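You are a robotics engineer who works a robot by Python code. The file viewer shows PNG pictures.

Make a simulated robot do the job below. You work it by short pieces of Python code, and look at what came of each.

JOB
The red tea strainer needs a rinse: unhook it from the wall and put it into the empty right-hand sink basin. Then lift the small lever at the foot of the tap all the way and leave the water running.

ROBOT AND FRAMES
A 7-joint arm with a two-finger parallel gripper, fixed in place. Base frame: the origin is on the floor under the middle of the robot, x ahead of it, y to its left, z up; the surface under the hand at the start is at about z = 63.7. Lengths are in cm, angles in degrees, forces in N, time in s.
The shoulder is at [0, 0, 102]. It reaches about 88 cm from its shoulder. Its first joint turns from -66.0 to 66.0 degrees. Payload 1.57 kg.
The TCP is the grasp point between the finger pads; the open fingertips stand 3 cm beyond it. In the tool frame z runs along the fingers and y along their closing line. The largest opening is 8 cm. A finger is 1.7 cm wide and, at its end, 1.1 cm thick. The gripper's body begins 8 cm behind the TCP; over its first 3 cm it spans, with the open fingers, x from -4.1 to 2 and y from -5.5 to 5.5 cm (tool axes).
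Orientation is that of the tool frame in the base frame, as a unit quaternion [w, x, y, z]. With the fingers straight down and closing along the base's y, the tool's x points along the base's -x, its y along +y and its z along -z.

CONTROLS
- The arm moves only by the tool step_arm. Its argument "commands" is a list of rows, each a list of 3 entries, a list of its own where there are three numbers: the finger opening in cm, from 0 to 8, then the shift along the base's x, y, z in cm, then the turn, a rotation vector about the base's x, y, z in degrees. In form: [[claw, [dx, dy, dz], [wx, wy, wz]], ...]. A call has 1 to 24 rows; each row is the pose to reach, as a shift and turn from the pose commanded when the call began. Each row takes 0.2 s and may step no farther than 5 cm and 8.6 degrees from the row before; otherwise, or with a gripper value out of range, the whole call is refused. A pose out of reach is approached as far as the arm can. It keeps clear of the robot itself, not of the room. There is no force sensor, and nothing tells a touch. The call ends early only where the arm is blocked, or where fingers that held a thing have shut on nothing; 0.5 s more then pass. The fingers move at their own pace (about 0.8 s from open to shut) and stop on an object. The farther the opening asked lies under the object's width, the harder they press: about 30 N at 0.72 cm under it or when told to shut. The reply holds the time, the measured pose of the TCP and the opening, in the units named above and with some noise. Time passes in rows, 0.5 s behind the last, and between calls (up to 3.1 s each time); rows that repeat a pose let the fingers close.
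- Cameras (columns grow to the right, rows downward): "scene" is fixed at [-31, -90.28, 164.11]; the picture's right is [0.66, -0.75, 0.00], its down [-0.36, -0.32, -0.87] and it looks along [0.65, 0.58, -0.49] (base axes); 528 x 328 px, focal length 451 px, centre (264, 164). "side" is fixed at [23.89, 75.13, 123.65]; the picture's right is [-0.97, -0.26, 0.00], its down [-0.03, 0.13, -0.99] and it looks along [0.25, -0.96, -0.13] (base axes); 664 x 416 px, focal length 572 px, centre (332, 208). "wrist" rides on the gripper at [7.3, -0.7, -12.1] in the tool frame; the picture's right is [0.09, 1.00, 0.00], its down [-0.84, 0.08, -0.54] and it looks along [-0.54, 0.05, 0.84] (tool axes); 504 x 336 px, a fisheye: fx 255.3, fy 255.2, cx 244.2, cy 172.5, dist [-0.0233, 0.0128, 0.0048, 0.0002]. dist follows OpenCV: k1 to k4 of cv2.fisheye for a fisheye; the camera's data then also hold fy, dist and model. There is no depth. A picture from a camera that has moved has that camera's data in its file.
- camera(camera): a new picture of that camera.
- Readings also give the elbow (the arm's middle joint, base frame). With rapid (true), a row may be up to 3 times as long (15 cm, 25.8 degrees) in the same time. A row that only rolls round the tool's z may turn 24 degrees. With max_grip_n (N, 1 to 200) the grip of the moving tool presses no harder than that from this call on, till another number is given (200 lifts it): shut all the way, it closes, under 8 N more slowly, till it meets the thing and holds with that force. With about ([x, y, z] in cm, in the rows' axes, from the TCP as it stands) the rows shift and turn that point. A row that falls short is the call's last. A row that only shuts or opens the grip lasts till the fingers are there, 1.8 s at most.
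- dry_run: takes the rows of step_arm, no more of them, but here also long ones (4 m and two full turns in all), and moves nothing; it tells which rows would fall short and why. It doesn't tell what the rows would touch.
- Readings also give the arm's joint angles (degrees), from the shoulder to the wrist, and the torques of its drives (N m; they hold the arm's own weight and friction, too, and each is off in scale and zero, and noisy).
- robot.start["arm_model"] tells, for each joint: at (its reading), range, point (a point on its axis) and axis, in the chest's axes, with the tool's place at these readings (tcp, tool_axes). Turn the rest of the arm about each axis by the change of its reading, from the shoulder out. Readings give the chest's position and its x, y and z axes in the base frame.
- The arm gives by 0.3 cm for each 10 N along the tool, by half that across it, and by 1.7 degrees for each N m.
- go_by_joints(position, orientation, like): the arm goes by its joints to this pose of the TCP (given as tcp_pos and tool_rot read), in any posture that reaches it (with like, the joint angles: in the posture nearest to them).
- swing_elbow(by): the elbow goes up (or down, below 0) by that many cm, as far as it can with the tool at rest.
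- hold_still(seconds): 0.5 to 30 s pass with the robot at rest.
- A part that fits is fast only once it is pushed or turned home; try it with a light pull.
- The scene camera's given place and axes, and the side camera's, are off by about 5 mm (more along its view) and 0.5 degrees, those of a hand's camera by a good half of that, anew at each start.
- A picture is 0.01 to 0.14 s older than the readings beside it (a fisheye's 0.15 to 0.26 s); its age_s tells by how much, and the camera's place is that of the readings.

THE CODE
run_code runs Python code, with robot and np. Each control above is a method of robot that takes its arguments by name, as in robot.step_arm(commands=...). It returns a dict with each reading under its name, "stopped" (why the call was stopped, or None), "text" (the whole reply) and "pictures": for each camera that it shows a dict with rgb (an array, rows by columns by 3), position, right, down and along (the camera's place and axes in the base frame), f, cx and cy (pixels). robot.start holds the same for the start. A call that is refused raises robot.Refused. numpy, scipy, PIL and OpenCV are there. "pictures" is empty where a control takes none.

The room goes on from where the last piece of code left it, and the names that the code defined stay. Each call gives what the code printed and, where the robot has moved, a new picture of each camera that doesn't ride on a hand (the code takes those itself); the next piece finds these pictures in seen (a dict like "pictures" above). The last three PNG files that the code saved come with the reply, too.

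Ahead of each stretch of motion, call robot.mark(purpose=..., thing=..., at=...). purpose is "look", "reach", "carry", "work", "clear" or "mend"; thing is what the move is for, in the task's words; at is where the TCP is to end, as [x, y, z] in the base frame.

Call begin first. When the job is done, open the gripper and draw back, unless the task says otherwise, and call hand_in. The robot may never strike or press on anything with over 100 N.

Request:
begin()

```text
The code runs in /workdir/runs/start0.
time_s: 0.0
tcp_pos: [45.13, 17.34, 109.64]
tool_rot: [0.0, 0.0, 1.0, 0.0]
gripper_width: 8.0
joint angles: [-21.0, 24.1, 6.0, 68.9, 0.0, 81.0, 21.0]
joint torques: [-0.37, -9.88, -7.71, -3.99, -0.01, 0.13, -0.01]
elbow: [18.14, 7.16, 133.08]
chest position: [0.09, -0.04, 102.05]
chest axes: [[1.0, 0.0, 0.0], [0.0, 1.0, 0.0], [0.0, 0.0, 1.0]]
at 0 s; pictures: scene, side
```

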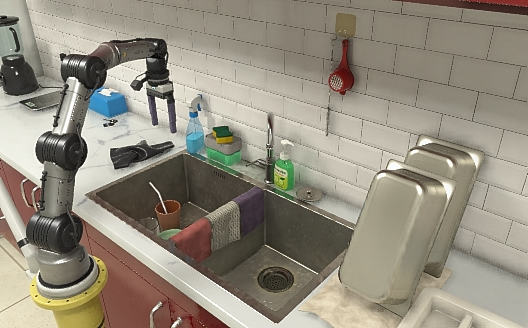

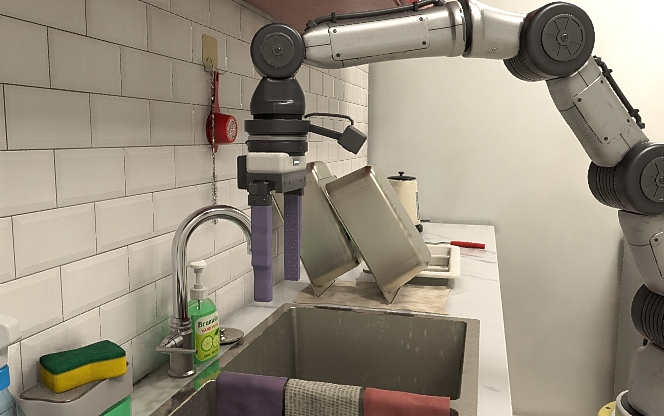

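```python
import cv2
from PIL import Image
print(robot.start.keys())
print(robot.start['arm_model'])
for k,v in robot.start['pictures'].items():
    print(k,{a:b for a,b in v.items() if a!='rgb'})
w=robot.camera(camera='wrist')
print(w['text']); print({a:b for a,b in w['pictures']['wrist'].items() if a!='rgb'})
def crop(p,box,s,name,grid=True):
    im=p['rgb'] if isinstance(p,dict) else p
    x0,y0,x1,y1=box
    c=cv2.resize(np.ascontiguousarray(im[y0:y1,x0:x1]).astype(np.uint8),None,fx=s,fy=s,interpolation=cv2.INTER_CUBIC)
    if grid:
        st=10 if (x1-x0)<200 else 50
        for x in range((x0+st-1)//st*st,x1,st):
            X=int((x-x0+.5)*s); cv2.line(c,(X,0),(X,8),(255,255,0),1); cv2.putText(c,str(x),(X-12,20),0,.38,(0,255,255),1)
        for y in range((y0+st-1)//st*st,y1,st):
            Y=int((y-y0+.5)*s); cv2.line(c,(0,Y),(8,Y),(255,255,0),1); cv2.putText(c,str(y),(10,Y+4),0,.38,(0,255,255),1)
    if name: Image.fromarray(c).save(name)
    return c
S0=robot.start['pictures']
crop(S0['scene'],(305,0,385,145),7,'a.png')
crop(S0['side'],(180,25,260,225),6,'b.png')
crop(w['pictures']['wrist'],(0,0,504,336),2,'c.png')
```

```text
dict_keys(['stopped', 'text', 'time_s', 'tcp_pos', 'tool_rot', 'gripper_width', 'joint angles', 'joint torques', 'elbow', 'chest position', 'chest axes', 'pictures', 'arm_model'])
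{'at': [-21.05, 24.05, 6.0, 68.92, 0.0, 81.01, 21.05], 'range': [[-64.0, 64.0], [-84.0, 118.0], [-26.0, 95.0], [2.0, 147.0], [-164.0, 164.0], [-115.0, 115.0], [-172.0, 172.0]], 'point': [[0.0, 0.0, -11.8], [0.0, 0.0, 0.0], [7.03, 2.71, 16.88], [17.98, 6.92, 31.44], [26.97, 10.38, 32.82], [45.17, 17.38, 29.73], [45.17, 17.38, 23.13]], 'axis': [[0.0, 0.0, -1.0], [-0.3591, 0.9333, 0.0], [-0.3591, 0.9333, 0.0], [-0.3591, 0.9333, 0.0], [0.9218, 0.3547, -0.1561], [-0.3592, 0.9333, -0.0001], [0.0002, 0.0, -1.0]], 'slides': [False, False, False, False, False, False, False], 'tcp': [45.17, 17.38, 7.63], 'tool_axes': [[-1.0, -0.0001, -0.0002], [-0.0001, 1.0, 0.0], [0.0002, 0.0, -1.0]]}
scene {'position': array([-31.  , -90.28, 164.11]), 'right': array([ 0.6627, -0.7489,  0.    ]), 'down': array([-0.3635, -0.3217, -0.8743]), 'along': array([ 0.6547,  0.5794, -0.4855]), 'f': 450.6, 'cx': 264.0, 'cy': 164.0, 'age_s': 0.022}
wrist {'position': array([ 37.8 ,  16.62, 121.69]), 'right': array([-9.110e-02,  9.958e-01, -8.000e-04]), 'down': array([0.8375, 0.0771, 0.5409]), 'along': array([ 0.5387,  0.0486, -0.8411]), 'f': 255.3, 'cx': 244.2, 'cy': 172.5, 'fy': 255.2, 'dist': array([-0.0233,  0.0128,  0.0048,  0.0002]), 'model': 'fisheye', 'age_s': 0.216}
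side {'position': array([ 23.89,  75.13, 123.65]), 'right': array([-0.9669, -0.255 ,  0.    ]), 'down': array([-0.0332,  0.1258, -0.9915]), 'along': array([ 0.2529, -0.9587, -0.1301]), 'f': 571.5, 'cx': 332.0, 'cy': 208.0, 'age_s': 0.029}
taken
{'position': array([ 37.8 ,  16.62, 121.69]), 'right': array([-9.110e-02,  9.958e-01, -8.000e-04]), 'down': array([0.8375, 0.0771, 0.5409]), 'along': array([ 0.5387,  0.0486, -0.8411]), 'f': 255.3, 'cx': 244.2, 'cy': 172.5, 'fy': 255.2, 'dist': array([-0.0233,  0.0128,  0.0048,  0.0002]), 'model': 'fisheye', 'age_s': 0.216}
at 0 s; pictures: a.png, b.png, c.png
```

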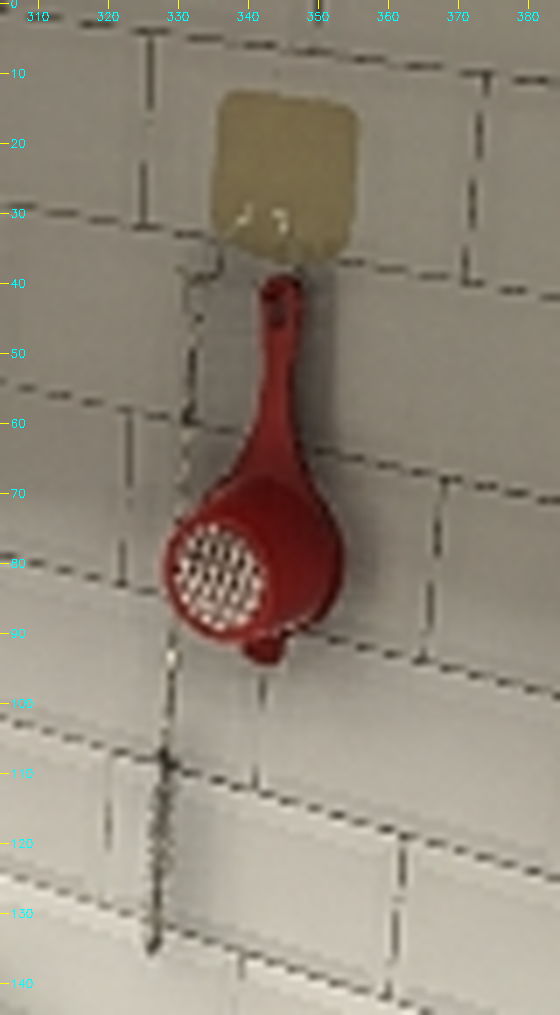

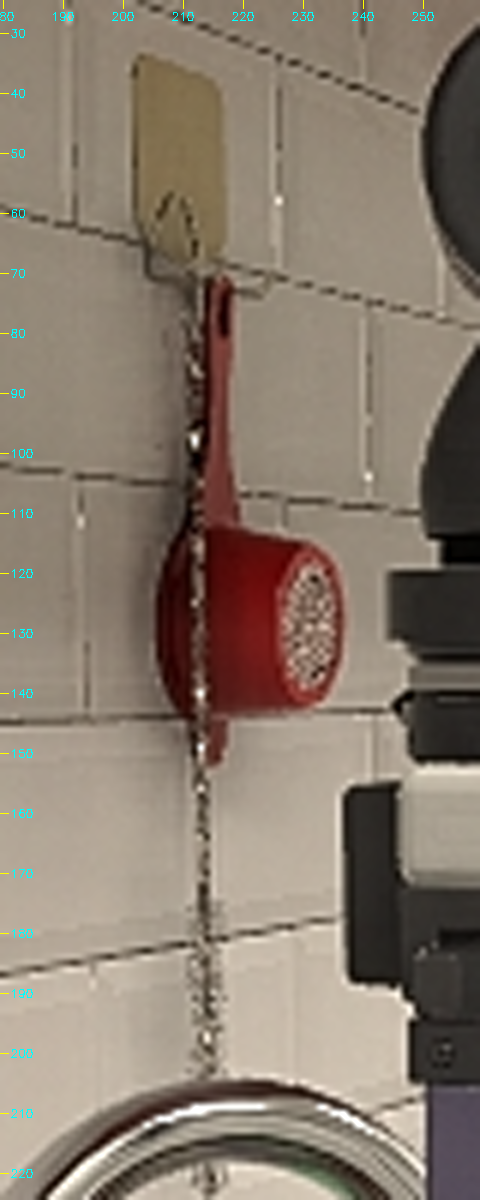

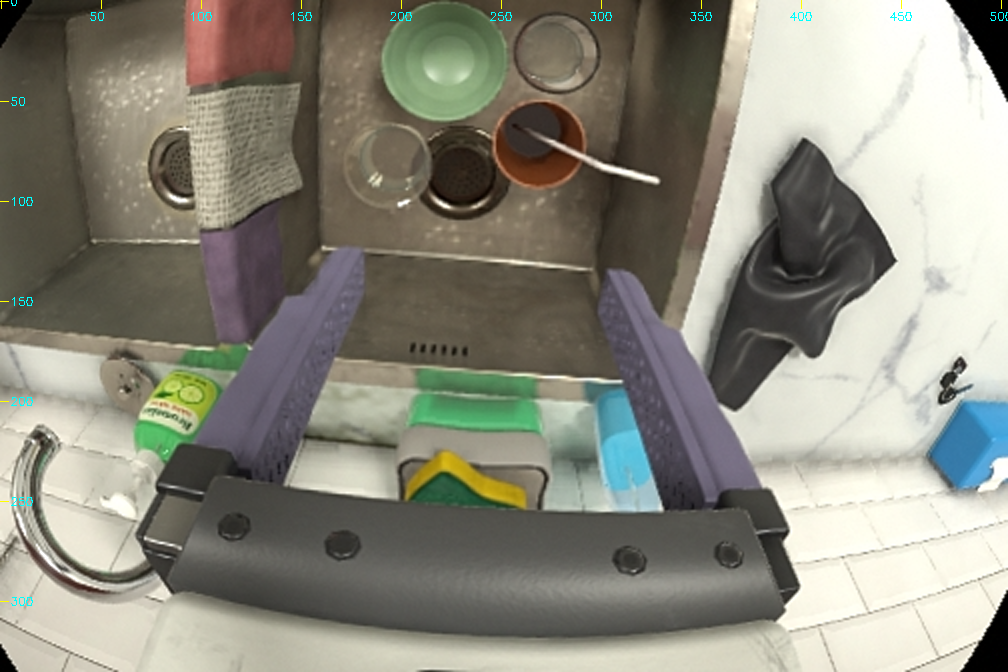

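```python
def avg(cam,n=8):
    ps=[robot.camera(camera=cam)['pictures'][cam] for i in range(n)]
    p=dict(ps[-1]); p['rgb']=np.mean([q['rgb'].astype(float) for q in ps],0).round().astype(np.uint8)
    for k in ['position','right','down','along']: p[k]=np.mean([q[k] for q in ps],0)
    return p
A0={c:avg(c) for c in ['scene','side','wrist']}
def ray(p,u,v):
    if p.get('model')=='fisheye':
        x=(u-p['cx'])/p['f']; y=(v-p['cy'])/p['fy']; td=np.hypot(x,y); t=td; k=p['dist']
        for i in range(20): t=td/(1+k[0]*t**2+k[1]*t**4+k[2]*t**6+k[3]*t**8)
        d=np.array([np.sin(t)*x/max(td,1e-9),np.sin(t)*y/max(td,1e-9),np.cos(t)])
    else: d=np.array([(u-p['cx'])/p['f'],(v-p['cy'])/p['f'],1])
    D=d[0]*p['right']+d[1]*p['down']+d[2]*p['along']
    return np.array(p['position']),D/np.linalg.norm(D)
def proj(p,X):
    d=np.array(X)-p['position']; x,y,z=d@p['right'],d@p['down'],d@p['along']
    if p.get('model')=='fisheye':
        r=np.hypot(x,y); t=np.arctan2(r,z); k=p['dist']; td=t*(1+k[0]*t**2+k[1]*t**4+k[2]*t**6+k[3]*t**8)
        return np.array([p['cx']+p['f']*td*x/r,p['cy']+p['fy']*td*y/r]).T
    return np.array([p['cx']+p['f']*x/z,p['cy']+p['f']*y/z]).T
def tri(*obs):
    M=np.zeros((3,3));b=np.zeros(3);rs=[ray(*o) for o in obs]
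    for o,d in rs:
        P=np.eye(3)-np.outer(d,d);M+=P;b+=P@o
    X=np.linalg.solve(M,b)
    return X.round(2),[round(float(np.linalg.norm(np.cross(X-o,d))),2) for o,d in rs]
def onplane(p,u,v,ax,val):
    o,d=ray(p,u,v); return (o+d*(val-o[ax])/d[ax]).round(2)
sc,sd,w0=A0['scene'],A0['side'],A0['wrist']
print('mesh',tri((sc,336,82),(sd,231,129)))
print('top',tri((sc,345,38.7),(sd,216,70.5)))
print('tab',tri((sc,342,94.5),(sd,215,152)))
print('brushtip',tri((sc,326.3,135),(sd,214.3,223)))
print('plate',tri((sc,345.5,24.5),(sd,209.5,53)))
crop(sc,(230,100,330,210),9,'a.png')
crop(sd,(140,195,270,400),5,'b.png')
crop(sc,(170,160,380,328),5,'c.png')
```

```text
mesh (array([ 70.62, -26.59, 124.21]), [0.21, 0.21])
top (array([ 73.43, -26.5 , 135.3 ]), [0.12, 0.12])
tab (array([ 74.12, -26.71, 119.75]), [0.27, 0.27])
brushtip (array([ 72.95, -23.28, 106.42]), [0.24, 0.24])
plate (array([ 74.34, -25.74, 138.59]), [0.01, 0.01])
at 0 s; pictures: a.png, b.png, c.png
```

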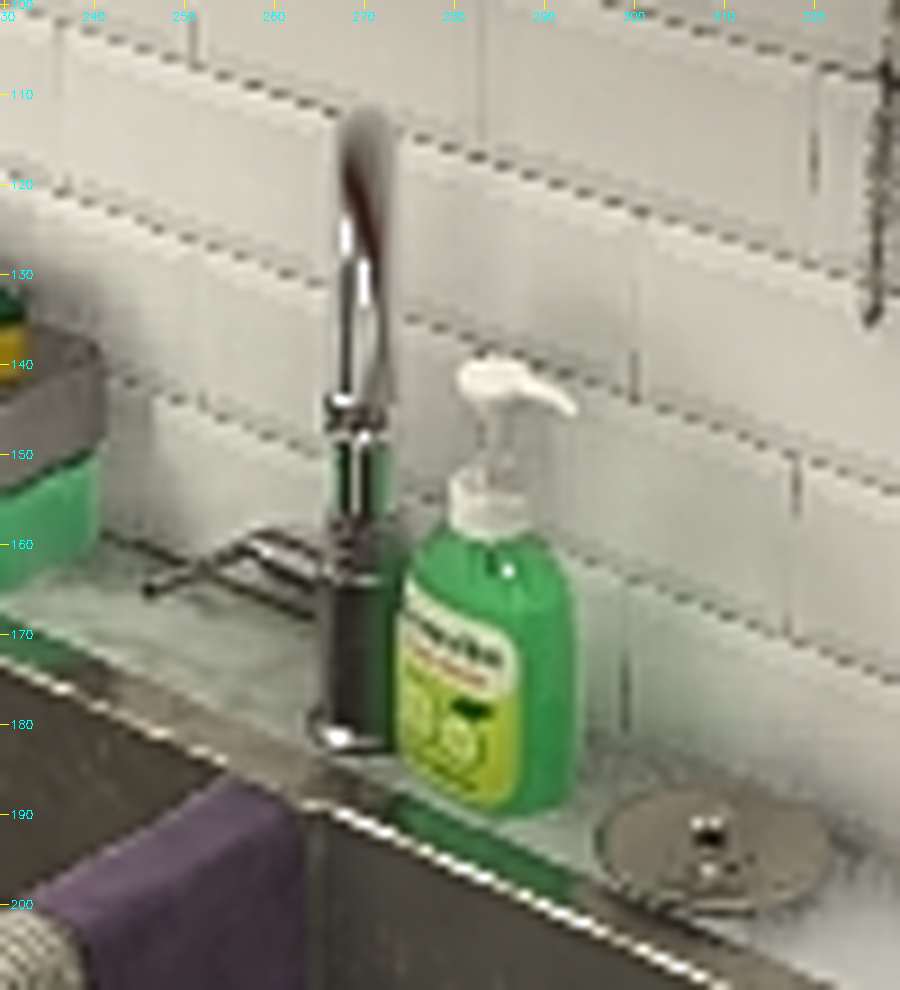

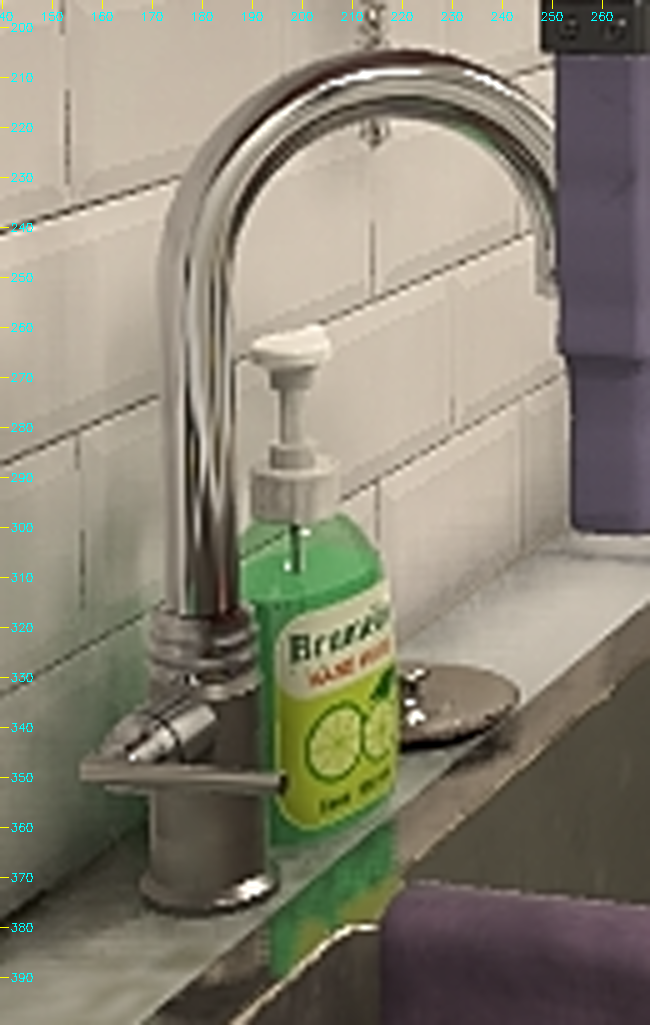

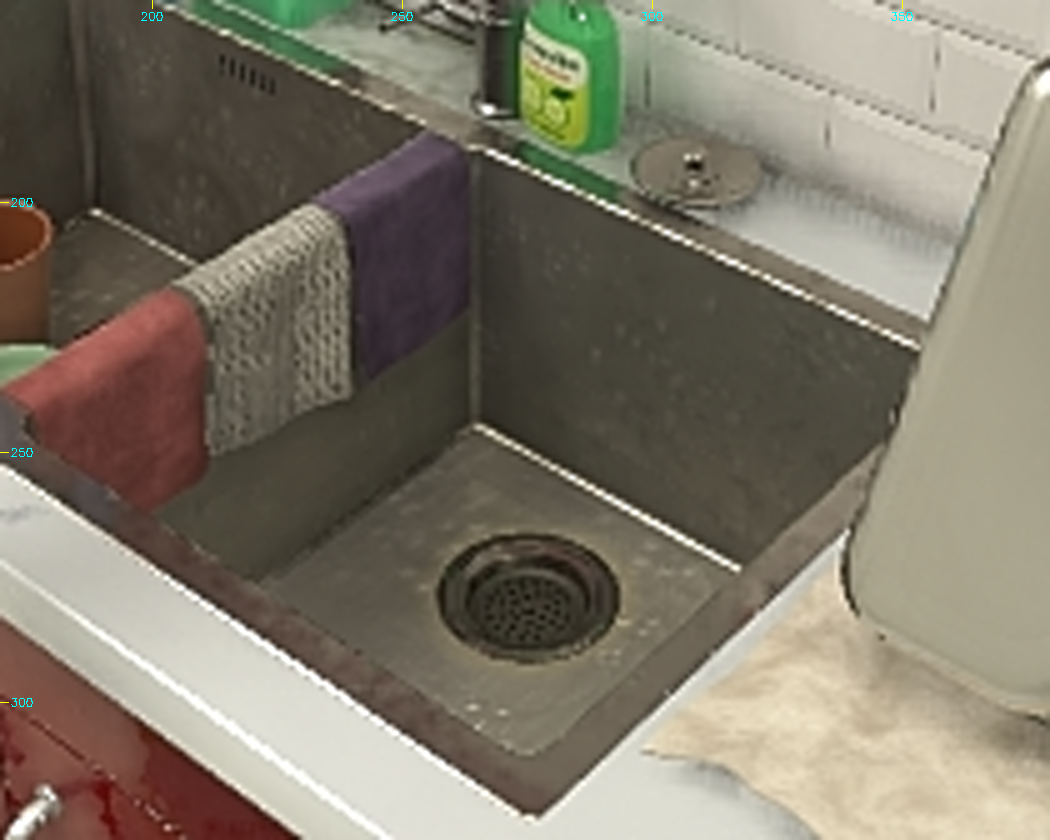

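```python
print('lever tip',tri((sc,245.8,165.2),(sd,196,351.3)))
print('lever back',tri((sc,259,159),(sd,156,348.5)))
print('tap base',tri((sc,269.5,180),(sd,181.5,372)))
print('tap collar',tri((sc,269.5,158),(sd,180,317)))
print('spout',tri((sc,269,147),(sd,253,253),(w0,22,214)))
print('pump',tri((sc,284.5,141),(sd,197.5,263),(w0,62,253)))
print('plug',tri((sc,308.5,191.5),(sd,222.5,330),(w0,58,194)))
print('corner basin floor',tri((sc,265,244.5),(sd,100,400)))
print('drain', onplane(sc,275,279,2,63.7), onplane(w0,94,83,2,63.7))
print('floor corner', onplane(sc,265,244.5,2,63.7), onplane(w0,45,120,2,63.7),onplane(w0,160,124,2,63.7))
print('sink front right outer',tri((sc,276,323),(sd,480,319)))
crop(sc,(240,148,280,188),22,'a.png')
crop(sd,(148,310,208,380),14,'b.png')
crop(sd,(195,50,235,90),22,'c.png')
```

```text
lever tip (array([63.87,  1.5 , 91.02]), [0.57, 0.57])
lever back (array([70.52,  1.55, 90.74]), [0.64, 0.64])
tap base (array([69.64, -4.05, 84.83]), [0.56, 0.56])
tap collar (array([69.5 , -4.17, 93.78]), [0.82, 0.82])
spout (array([ 59.74, -12.21, 103.58]), [0.23, 0.82, 0.69])
pump (array([ 69.37, -10.33, 101.58]), [0.33, 0.6, 0.34])
plug (array([ 69.74, -20.52,  86.72]), [0.36, 0.76, 0.67])
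corner basin floor (array([74.79, -3.84, 69.56]), [13.87, 13.87])
drain [ 50.91 -22.41  63.7 ] [ 51.32 -20.82  63.7 ]
floor corner [61.51 -8.87 63.7 ] [ 61.67 -41.67  63.7 ] [62.39 -2.52 63.7 ]
sink front right outer (array([ 23.42, -45.67,  84.68]), [0.01, 0.01])
at 0 s; pictures: a.png, b.png, c.png
```

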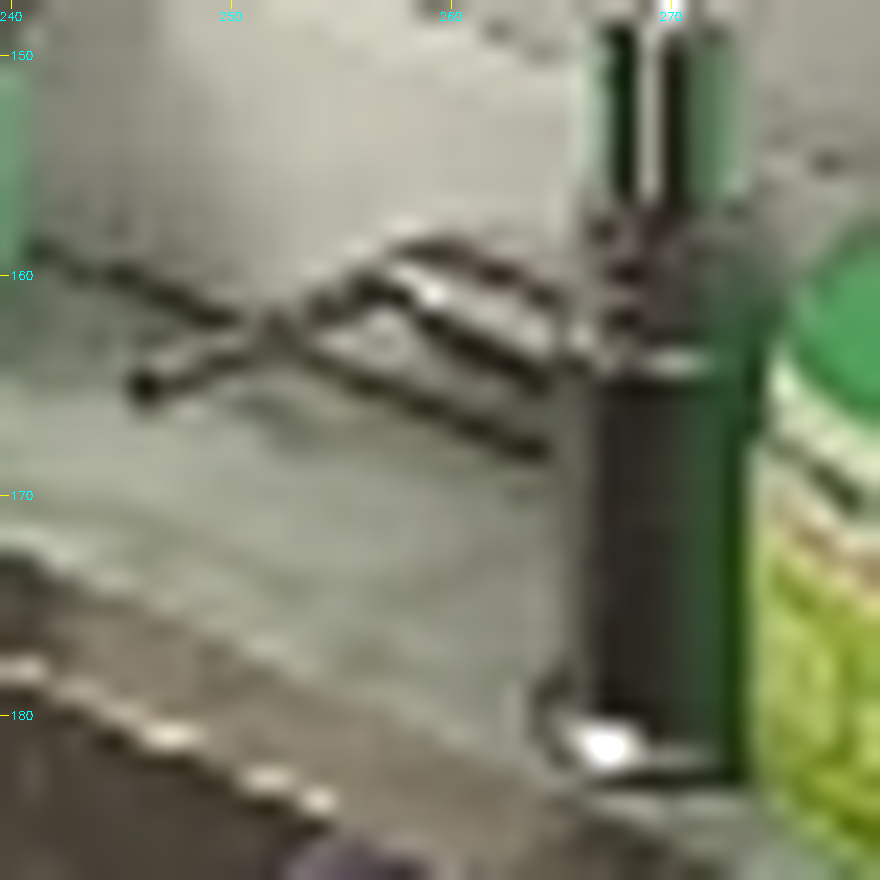

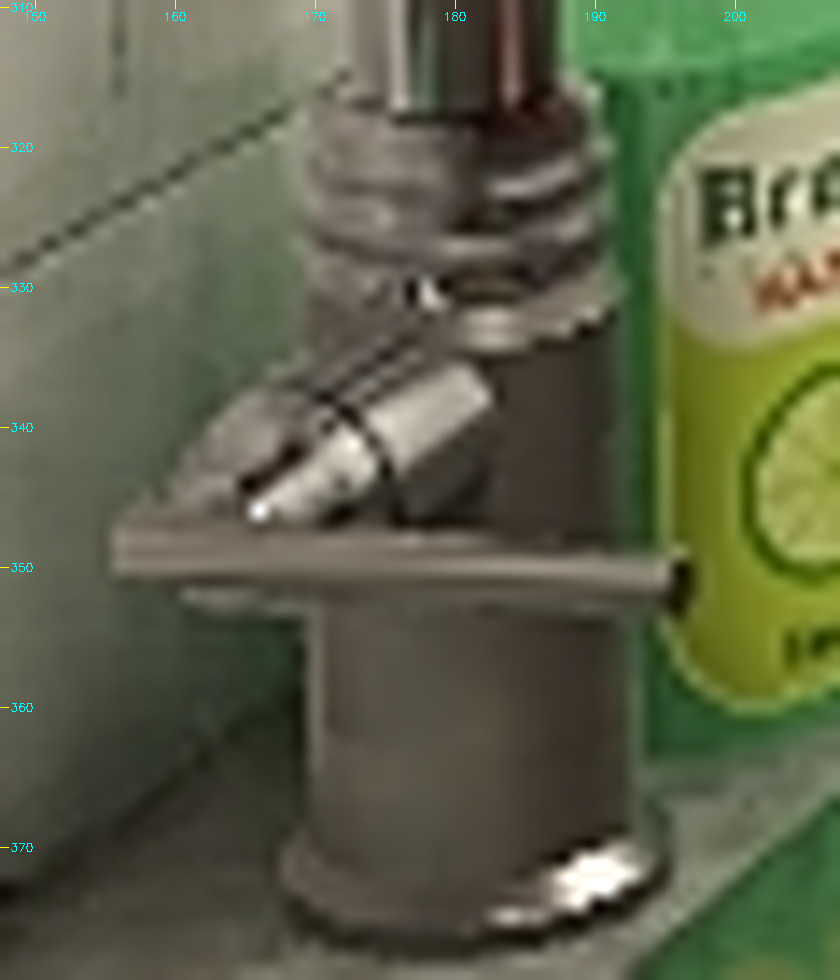

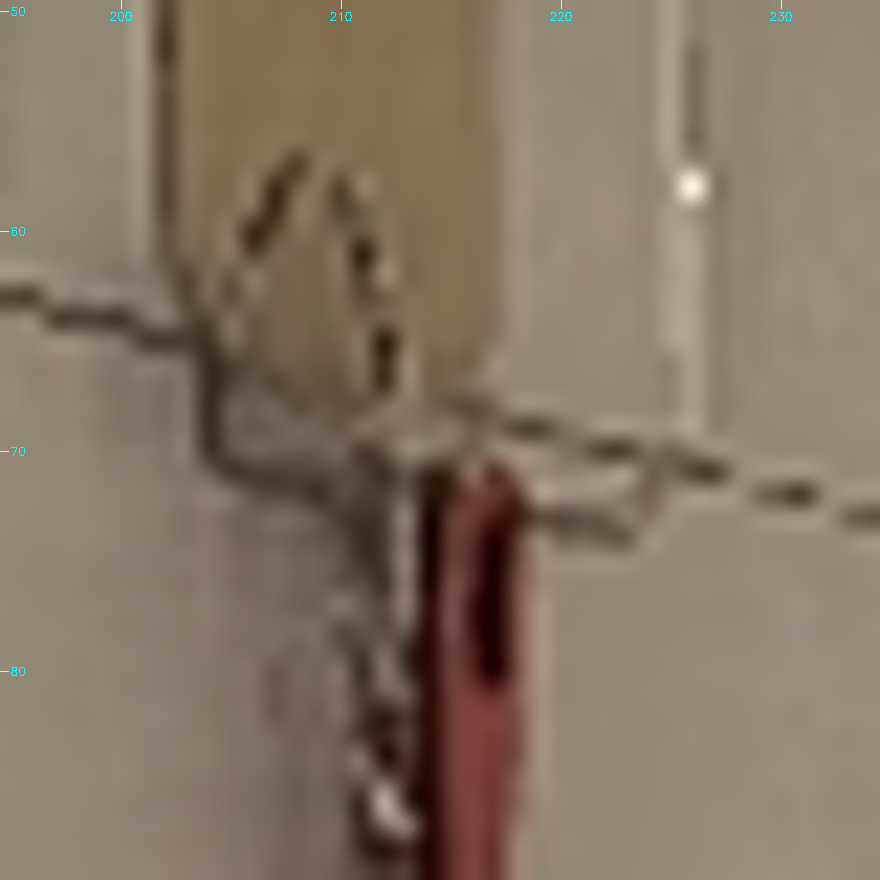

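```python
from scipy.spatial.transform import Rotation as Rot, Slerp
from scipy.interpolate import CubicSpline, PchipInterpolator
def Rq(q): return Rot.from_quat([q[1],q[2],q[3],q[0]])
def Raxes(x,z):
    x=np.array(x,float);z=np.array(z,float);z/=np.linalg.norm(z);x-=z*(x@z);x/=np.linalg.norm(x)
    return Rot.from_matrix(np.array([x,np.cross(z,x),z]).T)
cmd={'p':np.array([45.15,17.36,109.64]),'R':Rq([0,0,1,0]),'g':8.0}
def torows(poses):
    return [[float(g),[float(a) for a in (np.array(p)-cmd['p'])],[float(a) for a in (R*cmd['R'].inv()).as_rotvec(degrees=True)]] for p,R,g in poses]
def ease(n,a=0.25):
    t=np.linspace(0,1,400); v=np.minimum(1,np.minimum(t,1-t)/a); v=np.sin(v*np.pi/2); s=np.cumsum(v); s=(s-s[0])/(s[-1]-s[0])
    return np.interp(np.arange(1,n+1)/n,t,s)
def line(p,R=None,g=None,n=8):
    R=cmd['R'] if R is None else R; g=cmd['g'] if g is None else g
    sl=Slerp([0,1],Rot.concatenate([cmd['R'],R]))
    return [(cmd['p']+(np.array(p)-cmd['p'])*s,sl(min(s,1)),g) for s in ease(n)]
def steps(poses):
    P=[cmd['p']]+[q[0] for q in poses]; Rs=[cmd['R']]+[q[1] for q in poses]
    return max(np.linalg.norm(np.array(P[i+1])-P[i]) for i in range(len(poses))),max(np.degrees((Rs[i+1]*Rs[i].inv()).magnitude()) for i in range(len(poses)))
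def go(poses):
    r=robot.step_arm(commands=torows(poses))
    if r['stopped'] is None: cmd.update(p=np.array(poses[-1][0],float),R=poses[-1][1],g=poses[-1][2])
    print(r['text']); return r
print('cabinet',onplane(sd,270,22,0,74.5),onplane(sc,500,12,0,74.5))
for n,uv in dict(rimtop=(212,111),rimbot=(212,144),bottop=(231,114.5),botbot=(230,142.5),hook0=(223,74),hooktip=(224.7,70),slot0=(217,73),slot1=(217,81)).items(): print(n,onplane(sd,*uv,1,-26.6))
Rg=Raxes([0,1,0],[1,0,0])
P=line([59,-26.6,124.2],Rg,8,n=20); print(steps(P))
print(robot.dry_run(commands=torows(P+[([70.3,-26.6,124.2],Rg,8)]))['text'])
```

```text
cabinet [ 74.5  -58.33 150.09] [ 74.5  -62.54 146.23]
rimtop [ 74.57 -26.6  127.84]
rimbot [ 74.76 -26.6  121.54]
bottop [ 70.63 -26.6  127.15]
botbot [ 70.97 -26.6  121.84]
hook0 [ 72.08 -26.6  134.73]
hooktip [ 71.71 -26.6  135.47]
slot0 [ 73.32 -26.6  134.95]
slot1 [ 73.36 -26.6  133.46]
(np.float64(2.953383153081047), np.float64(7.332244670369614))
every row is in reach
at 0 s; pictures: scene, side
```

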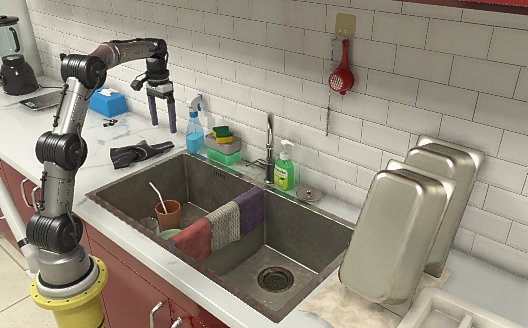

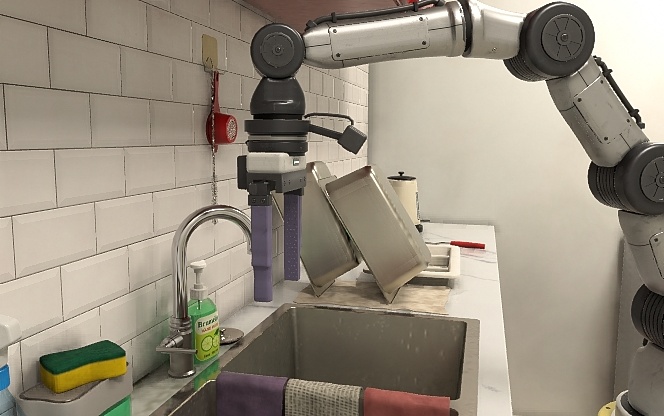

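```python
robot.mark(purpose='reach',thing='red tea strainer',at=[70.0,-26.6,124.4])
r=go(line([60,-26.6,124.4],Rg,8,n=19))
A1={c:avg(c) for c in ['scene','side','wrist']}
crop(A1['wrist'],(0,0,504,336),2,'a.png')
crop(A1['wrist'],(190,80,380,170),6,'b.png')
crop(A1['side'],(190,50,380,180),6,'c.png')
```

```text
time_s: 4.3
tcp_pos: [59.96, -26.75, 124.41]
tool_rot: [0.501, 0.5, 0.499, 0.5]
gripper_width: 8.0
joint angles: [35.0, 12.5, 28.1, 70.7, 117.7, 40.2, -34.5]
joint torques: [-0.33, -9.39, -9.36, -5.18, 0.49, 0.64, 0.06]
elbow: [15.08, -10.58, 132.31]
joints allow a turn about the tool's z of: [210.0, -180.0]
chest position: [0.09, -0.04, 102.05]
chest axes: [[1.0, 0.0, 0.0], [0.0, 1.0, 0.0], [0.0, 0.0, 1.0]]
at 4 s; pictures: scene, side, a.png, b.png, c.png
```

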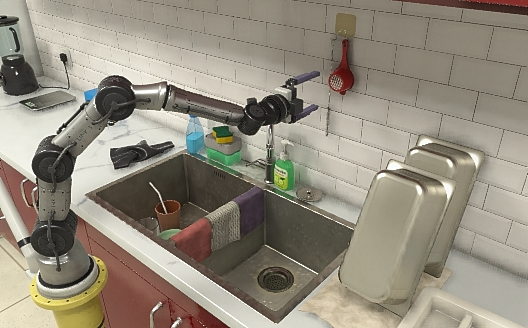

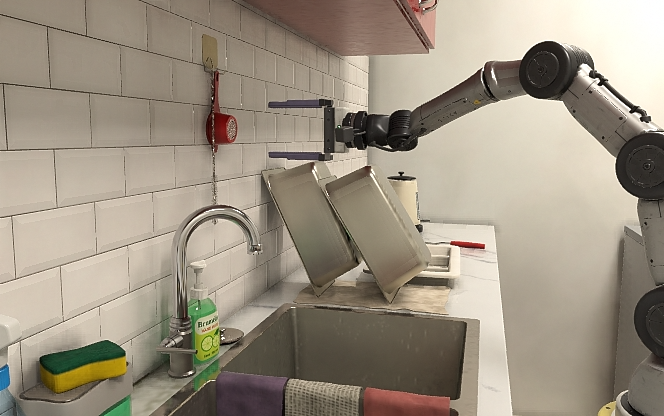

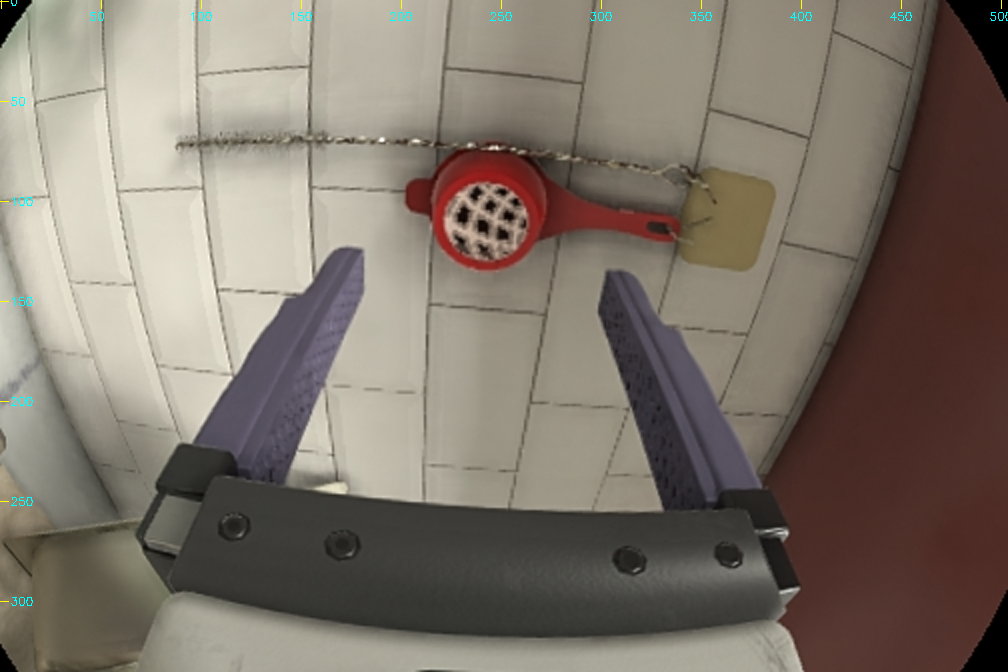

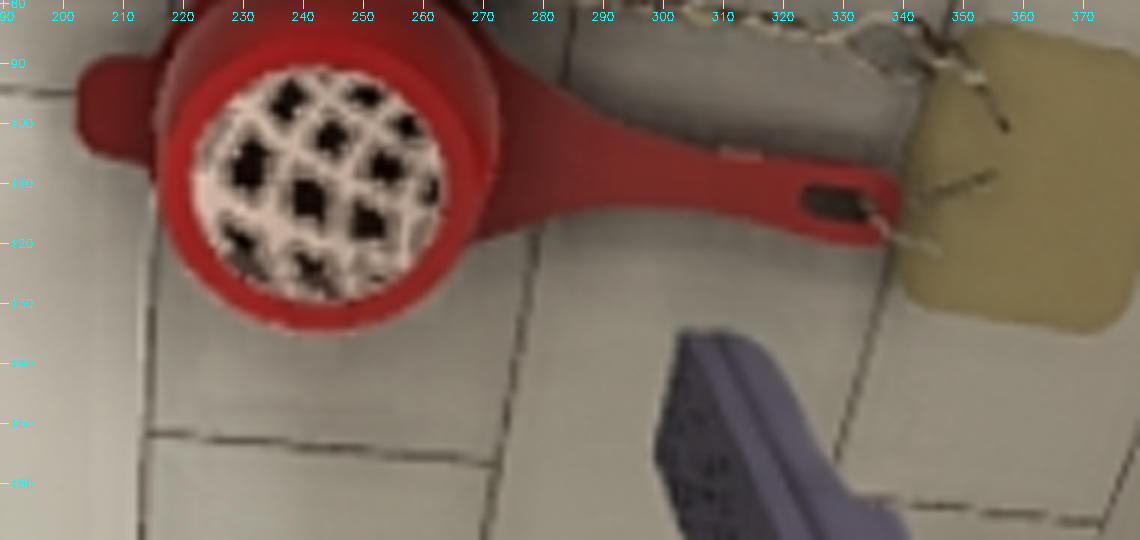

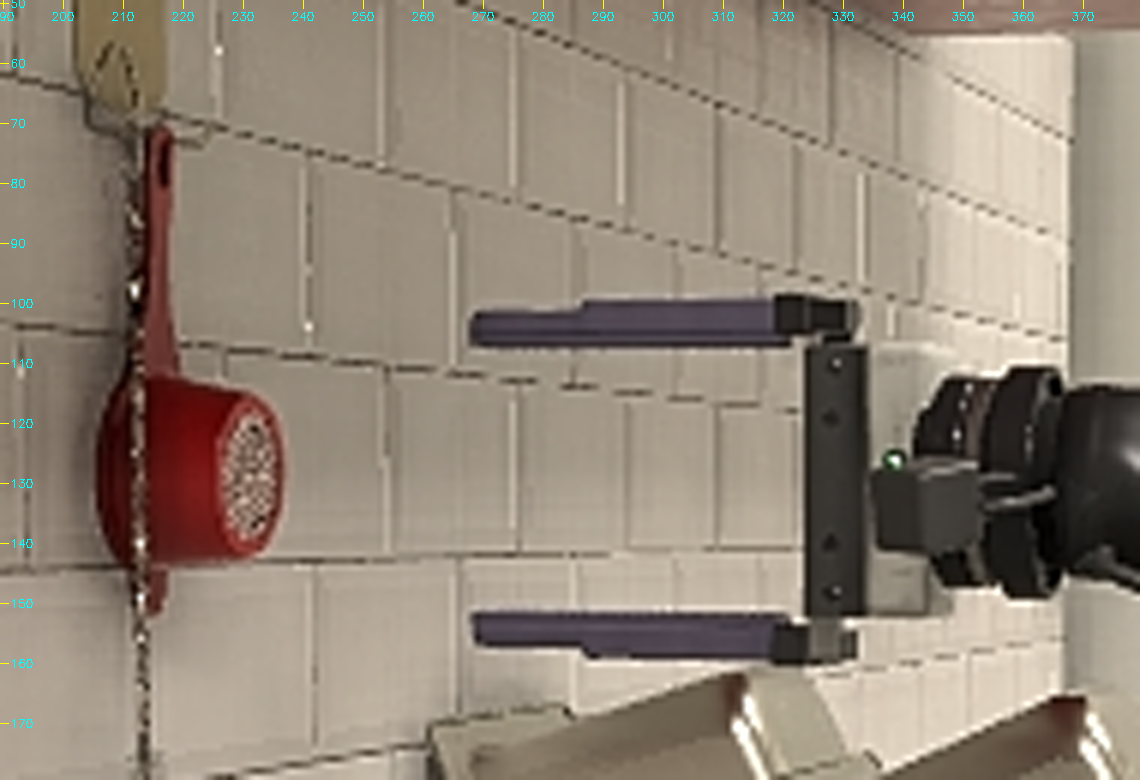

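```python
w1=A1['wrist']; T=np.array(r['tcp_pos'])
for dz in (4,-4):
  for dy in (.85,-.85):
    X=T+[3,dy,dz]; print(dz,dy,proj(sd,X).round(1),proj(w1,X).round(1),proj(sc,X).round(1))
print('mesh',tri((w1,242.7,110),(sd,231,128.7)),tri((w1,242.7,110),(sc,336,82)))
print('top',tri((w1,339.5,114.5),(sd,216.5,70.5)))
print('tab',tri((w1,202,97),(sd,215.5,152)))
print('hooktip',tri((w1,346,121),(sd,224.7,70)))
print('hookbend',tri((w1,337.5,118),(sd,223,74)))
print('slot0',tri((w1,334,113.5),(sd,217,73)))
print('slot1',tri((w1,323,112.7),(sd,217,81)))
print('brushtip',tri((w1,88,73),(sd,214.3,223)))
print('wire top',tri((w1,355,108.5),(sd,210,57.5)))
for uv in [(216.5,110),(269,110),(243,134.5),(243,85)]: print(onplane(w1,*uv,0,70.7))
crop(w1,(315,75,365,130),18,'a.png')
crop(w1,(160,60,320,165),7,'b.png')
crop(A1['scene'],(280,55,360,125),10,'c.png')
```

```text
4 0.85 [267.3 107.2] [307.1 137.2] [318.5  72.2]
4 -0.85 [270.6 107.5] [302.  159.4] [324.   73.6]
-4 0.85 [267.9 150.4] [184.4 126.7] [316.8 101.5]
-4 -0.85 [271.2 150.2] [184.8 149.9] [322. 103.]
mesh (array([ 71.  , -27.25, 124.37]), [0.11, 0.11]) (array([ 70.05, -26.93, 124.23]), [0.01, 0.01])
top (array([ 73.91, -27.44, 135.35]), [0.19, 0.19])
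tab (array([ 74.37, -27.24, 119.93]), [0.05, 0.05])
hooktip (array([ 72.21, -27.51, 135.47]), [0.12, 0.12])
hookbend (array([ 72.59, -27.47, 134.65]), [0.2, 0.2])
slot0 (array([ 73.87, -27.44, 134.77]), [0.31, 0.31])
slot1 (array([ 73.9 , -27.53, 133.36]), [0.21, 0.21])
brushtip (array([ 73.58, -24.27, 106.49]), [0.03, 0.03])
wire top (array([ 74.88, -26.7 , 137.66]), [0.26, 0.26])
[ 70.7  -27.35 121.82]
[ 70.7  -26.89 126.7 ]
[ 70.7  -29.66 124.51]
[ 70.7  -24.73 124.06]
at 4 s; pictures: a.png, b.png, c.png
```

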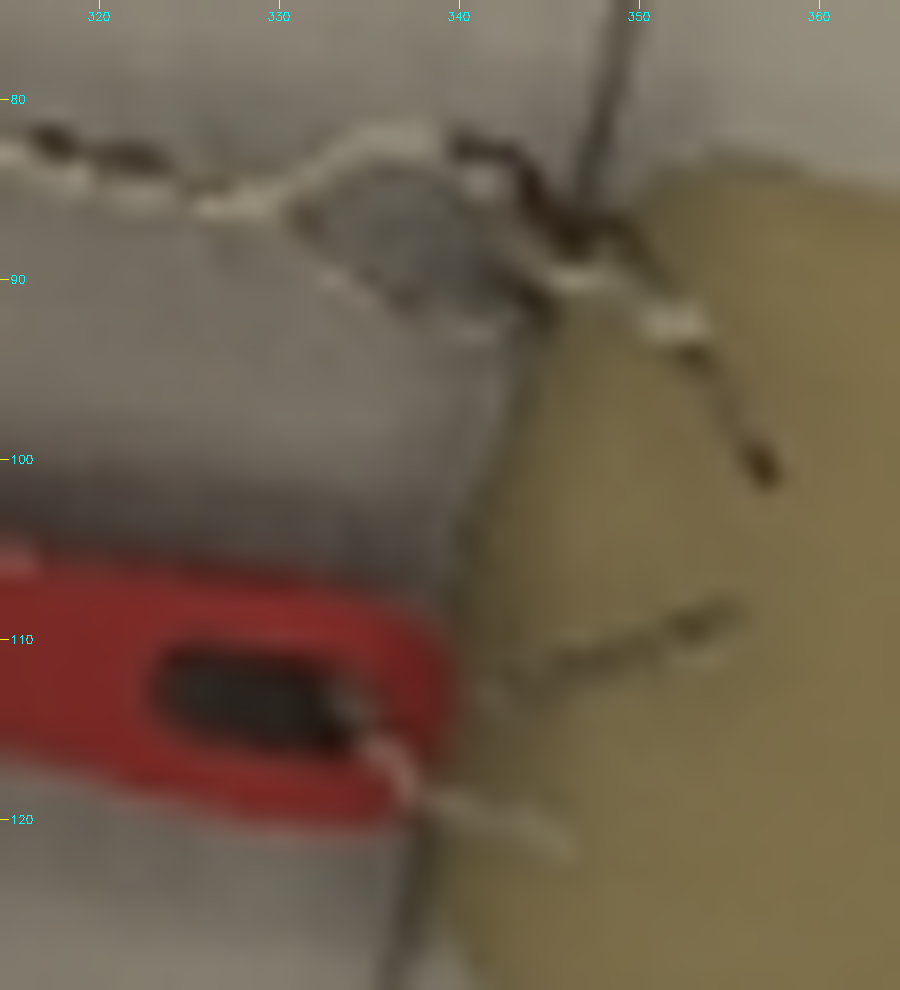

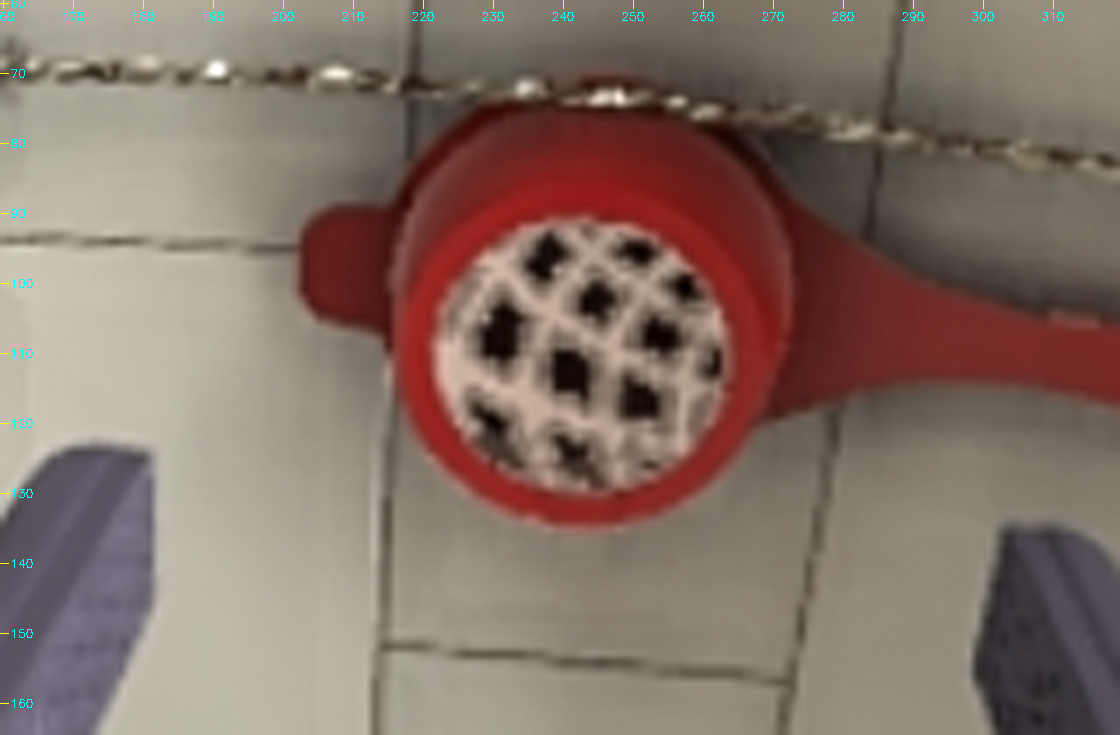

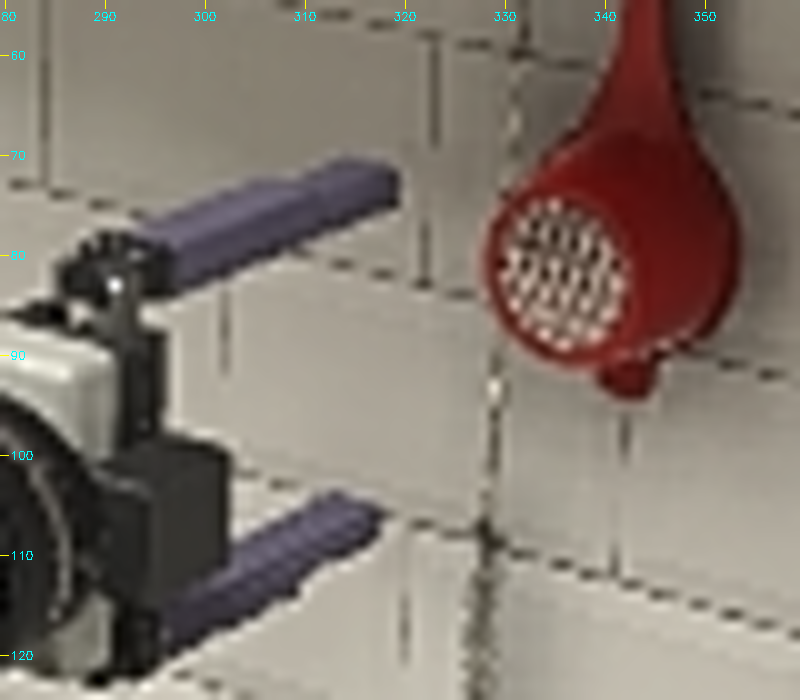

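```python
from scipy.optimize import least_squares
def corr(p,c):
    q=dict(p); M=np.array([p['right'],p['down'],p['along']]).T
    q['position']=p['position']+M@c[:3]; M2=M@Rot.from_rotvec(c[3:],degrees=True).as_matrix()
    q['right'],q['down'],q['along']=M2.T; return q
V={'sc':(sc,0),'sd':(sd,1),'w0':(w0,2),'w1':(w1,2)}
T=np.array([60,-26.68,124.4])
known=[('sd',T+[3,.85,4],(268,107.2)),('sd',T+[3,.85,-4],(268.3,151.3)),('sc',T+[3,-.85,4],(319.3,74.7)),('sc',T+[3,-.85,-4],(317.7,105)),('sc',T+[3,.85,-4],(312.8,103.4)),
 ('w1',T+[3,.85,4],(303,134.8)),('w1',T+[3,.85,-4],(181.2,124)),('w1',T+[3,-.85,4],(298.6,156.5)),('w1',T+[3,-.85,-4],(181.7,147))]
feat={'mesh':{'sc':(336,82),'sd':(231,128.7),'w1':(242.7,110)},
'top':{'sc':(345,38.7),'sd':(216.5,70.5),'w1':(339.5,114.5)},
'tab':{'sc':(342,94.5),'sd':(215.5,152),'w1':(202,97)},
'brush':{'sc':(326.3,135),'sd':(214.3,223),'w1':(88,73)},
'plate':{'sc':(345.5,24.5),'sd':(209.5,51.5),'w1':(364,109.5)},
'ltip':{'sc':(246,165),'sd':(196,351.3)},
'collar':{'sc':(269.3,157),'sd':(180,316)},
'spout':{'sc':(269,147),'sd':(255,253),'w0':(22,214)},
'pump':{'sc':(284.5,141),'sd':(197.5,263),'w0':(62,253)},
'plug':{'sc':(308.5,191.5),'sd':(222.5,330),'w0':(58,194)},
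'sinkc':{'sc':(276,323),'sd':(480,319)},
'hooktip':{'w1':(346,121.3),'sd':(224.7,70)},'hookbend':{'w1':(337.5,118.5),'sd':(223,74)},
'slot0':{'w1':(335,114),'sd':(217,73)},'slot1':{'w1':(322.8,112.7),'sd':(217,81)}}
def BA():
    names=list(feat); X0=np.array([tri(*[(V[v][0],*uv) for v,uv in feat[n].items()])[0] for n in names])
    sig=np.array([[.5,.5,.8,.5,.5,.5]]*2+[[.25,.25,.3,.3,.3,.3]])
    def f(x):
        c=x[:18].reshape(3,6); X=x[18:].reshape(-1,3); C={v:corr(p,c[i]) for v,(p,i) in V.items()}
        e=[(c/sig).ravel()]
        for v,P,uv in known: e.append((proj(C[v],P)-uv)/.8)
        for n,P in zip(names,X):
            for v,uv in feat[n].items(): e.append((proj(C[v],P)-uv)/.8)
        return np.concatenate(e)
    s=least_squares(f,np.r_[np.zeros(18),X0.ravel()],loss='soft_l1',f_scale=2)
    c=s.x[:18].reshape(3,6); print(c.round(2),'rms',np.sqrt(np.mean(s.fun**2)).round(2))
    X=dict(zip(names,s.x[18:].reshape(-1,3)))
    for n in names: print(n,X[n].round(2))
    return c,X
CC,XX=BA()
scc,sdc,w1c,w0c=corr(sc,CC[0]),corr(sd,CC[1]),corr(w1,CC[2]),corr(w0,CC[2])
print('drain', onplane(scc,275,279,2,63.7), onplane(w0c,94,83,2,63.7))
print('floor corner', onplane(scc,265,244.5,2,63.7), onplane(w0c,45,120,2,63.7))
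```

```text
[[ 0.1  -0.04 -0.7   0.12  0.38  0.28]
 [ 0.27  0.38  0.29  0.37 -0.11 -0.85]
 [ 0.26  0.04 -0.16 -0.31 -0.04 -0.48]] rms 0.57
mesh [ 71.25 -27.46 124.47]
top [ 74.18 -27.51 135.53]
tab [ 74.66 -27.54 119.97]
brush [ 73.46 -24.44 106.55]
plate [ 75.16 -26.64 139.  ]
ltip [64.17  0.57 91.1 ]
collar [69.89 -4.97 94.22]
spout [ 60.09 -12.92 103.62]
pump [ 69.94 -10.84 101.64]
plug [ 70.31 -21.18  86.64]
sinkc [ 23.24 -46.55  85.45]
hooktip [ 72.47 -27.63 135.69]
hookbend [ 72.89 -27.62 134.84]
slot0 [ 74.15 -27.55 134.97]
slot1 [ 74.2  -27.64 133.49]
drain [ 51.65 -22.92  63.7 ] [ 51.92 -21.    63.7 ]
floor corner [62.46 -9.37 63.7 ] [ 62.56 -42.09  63.7 ]
at 4 s; pictures: none, as the robot has not moved
```

```python
robot.mark(purpose='reach',thing='red tea strainer',at=[70.2,-27.45,124.55])
p0=cmd['p'].copy(); p1=np.array([70.2,-27.45,124.55])
P=[(p0+(p1-p0)*np.array([s,min(1,s*1.6),min(1,s*1.6)]),Rg,8) for s in ease(8,.4)]
r=go(P)
A2={c:avg(c) for c in ['scene','side','wrist']}
crop(A2['wrist'],(0,0,504,336),2,'a.png')
crop(A2['wrist'],(360,105,450,185),11,'b.png')
crop(A2['side'],(190,50,290,170),9,'c.png')
```

```text
time_s: 6.4
tcp_pos: [70.24, -27.48, 124.59]
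tool_rot: [0.501, 0.5, 0.5, 0.499]
gripper_width: 8.0
joint angles: [29.7, 33.9, 15.9, 50.9, 108.1, 31.3, -21.0]
joint torques: [-0.45, -12.43, -9.9, -5.5, 0.43, 0.27, 0.09]
elbow: [22.45, -12.99, 127.19]
joints allow a turn about the tool's z of: [190.0, -180.0]
chest position: [0.09, -0.04, 102.05]
chest axes: [[1.0, 0.0, 0.0], [0.0, 1.0, 0.0], [0.0, 0.0, 1.0]]
at 6 s; pictures: scene, side, a.png, b.png, c.png
```

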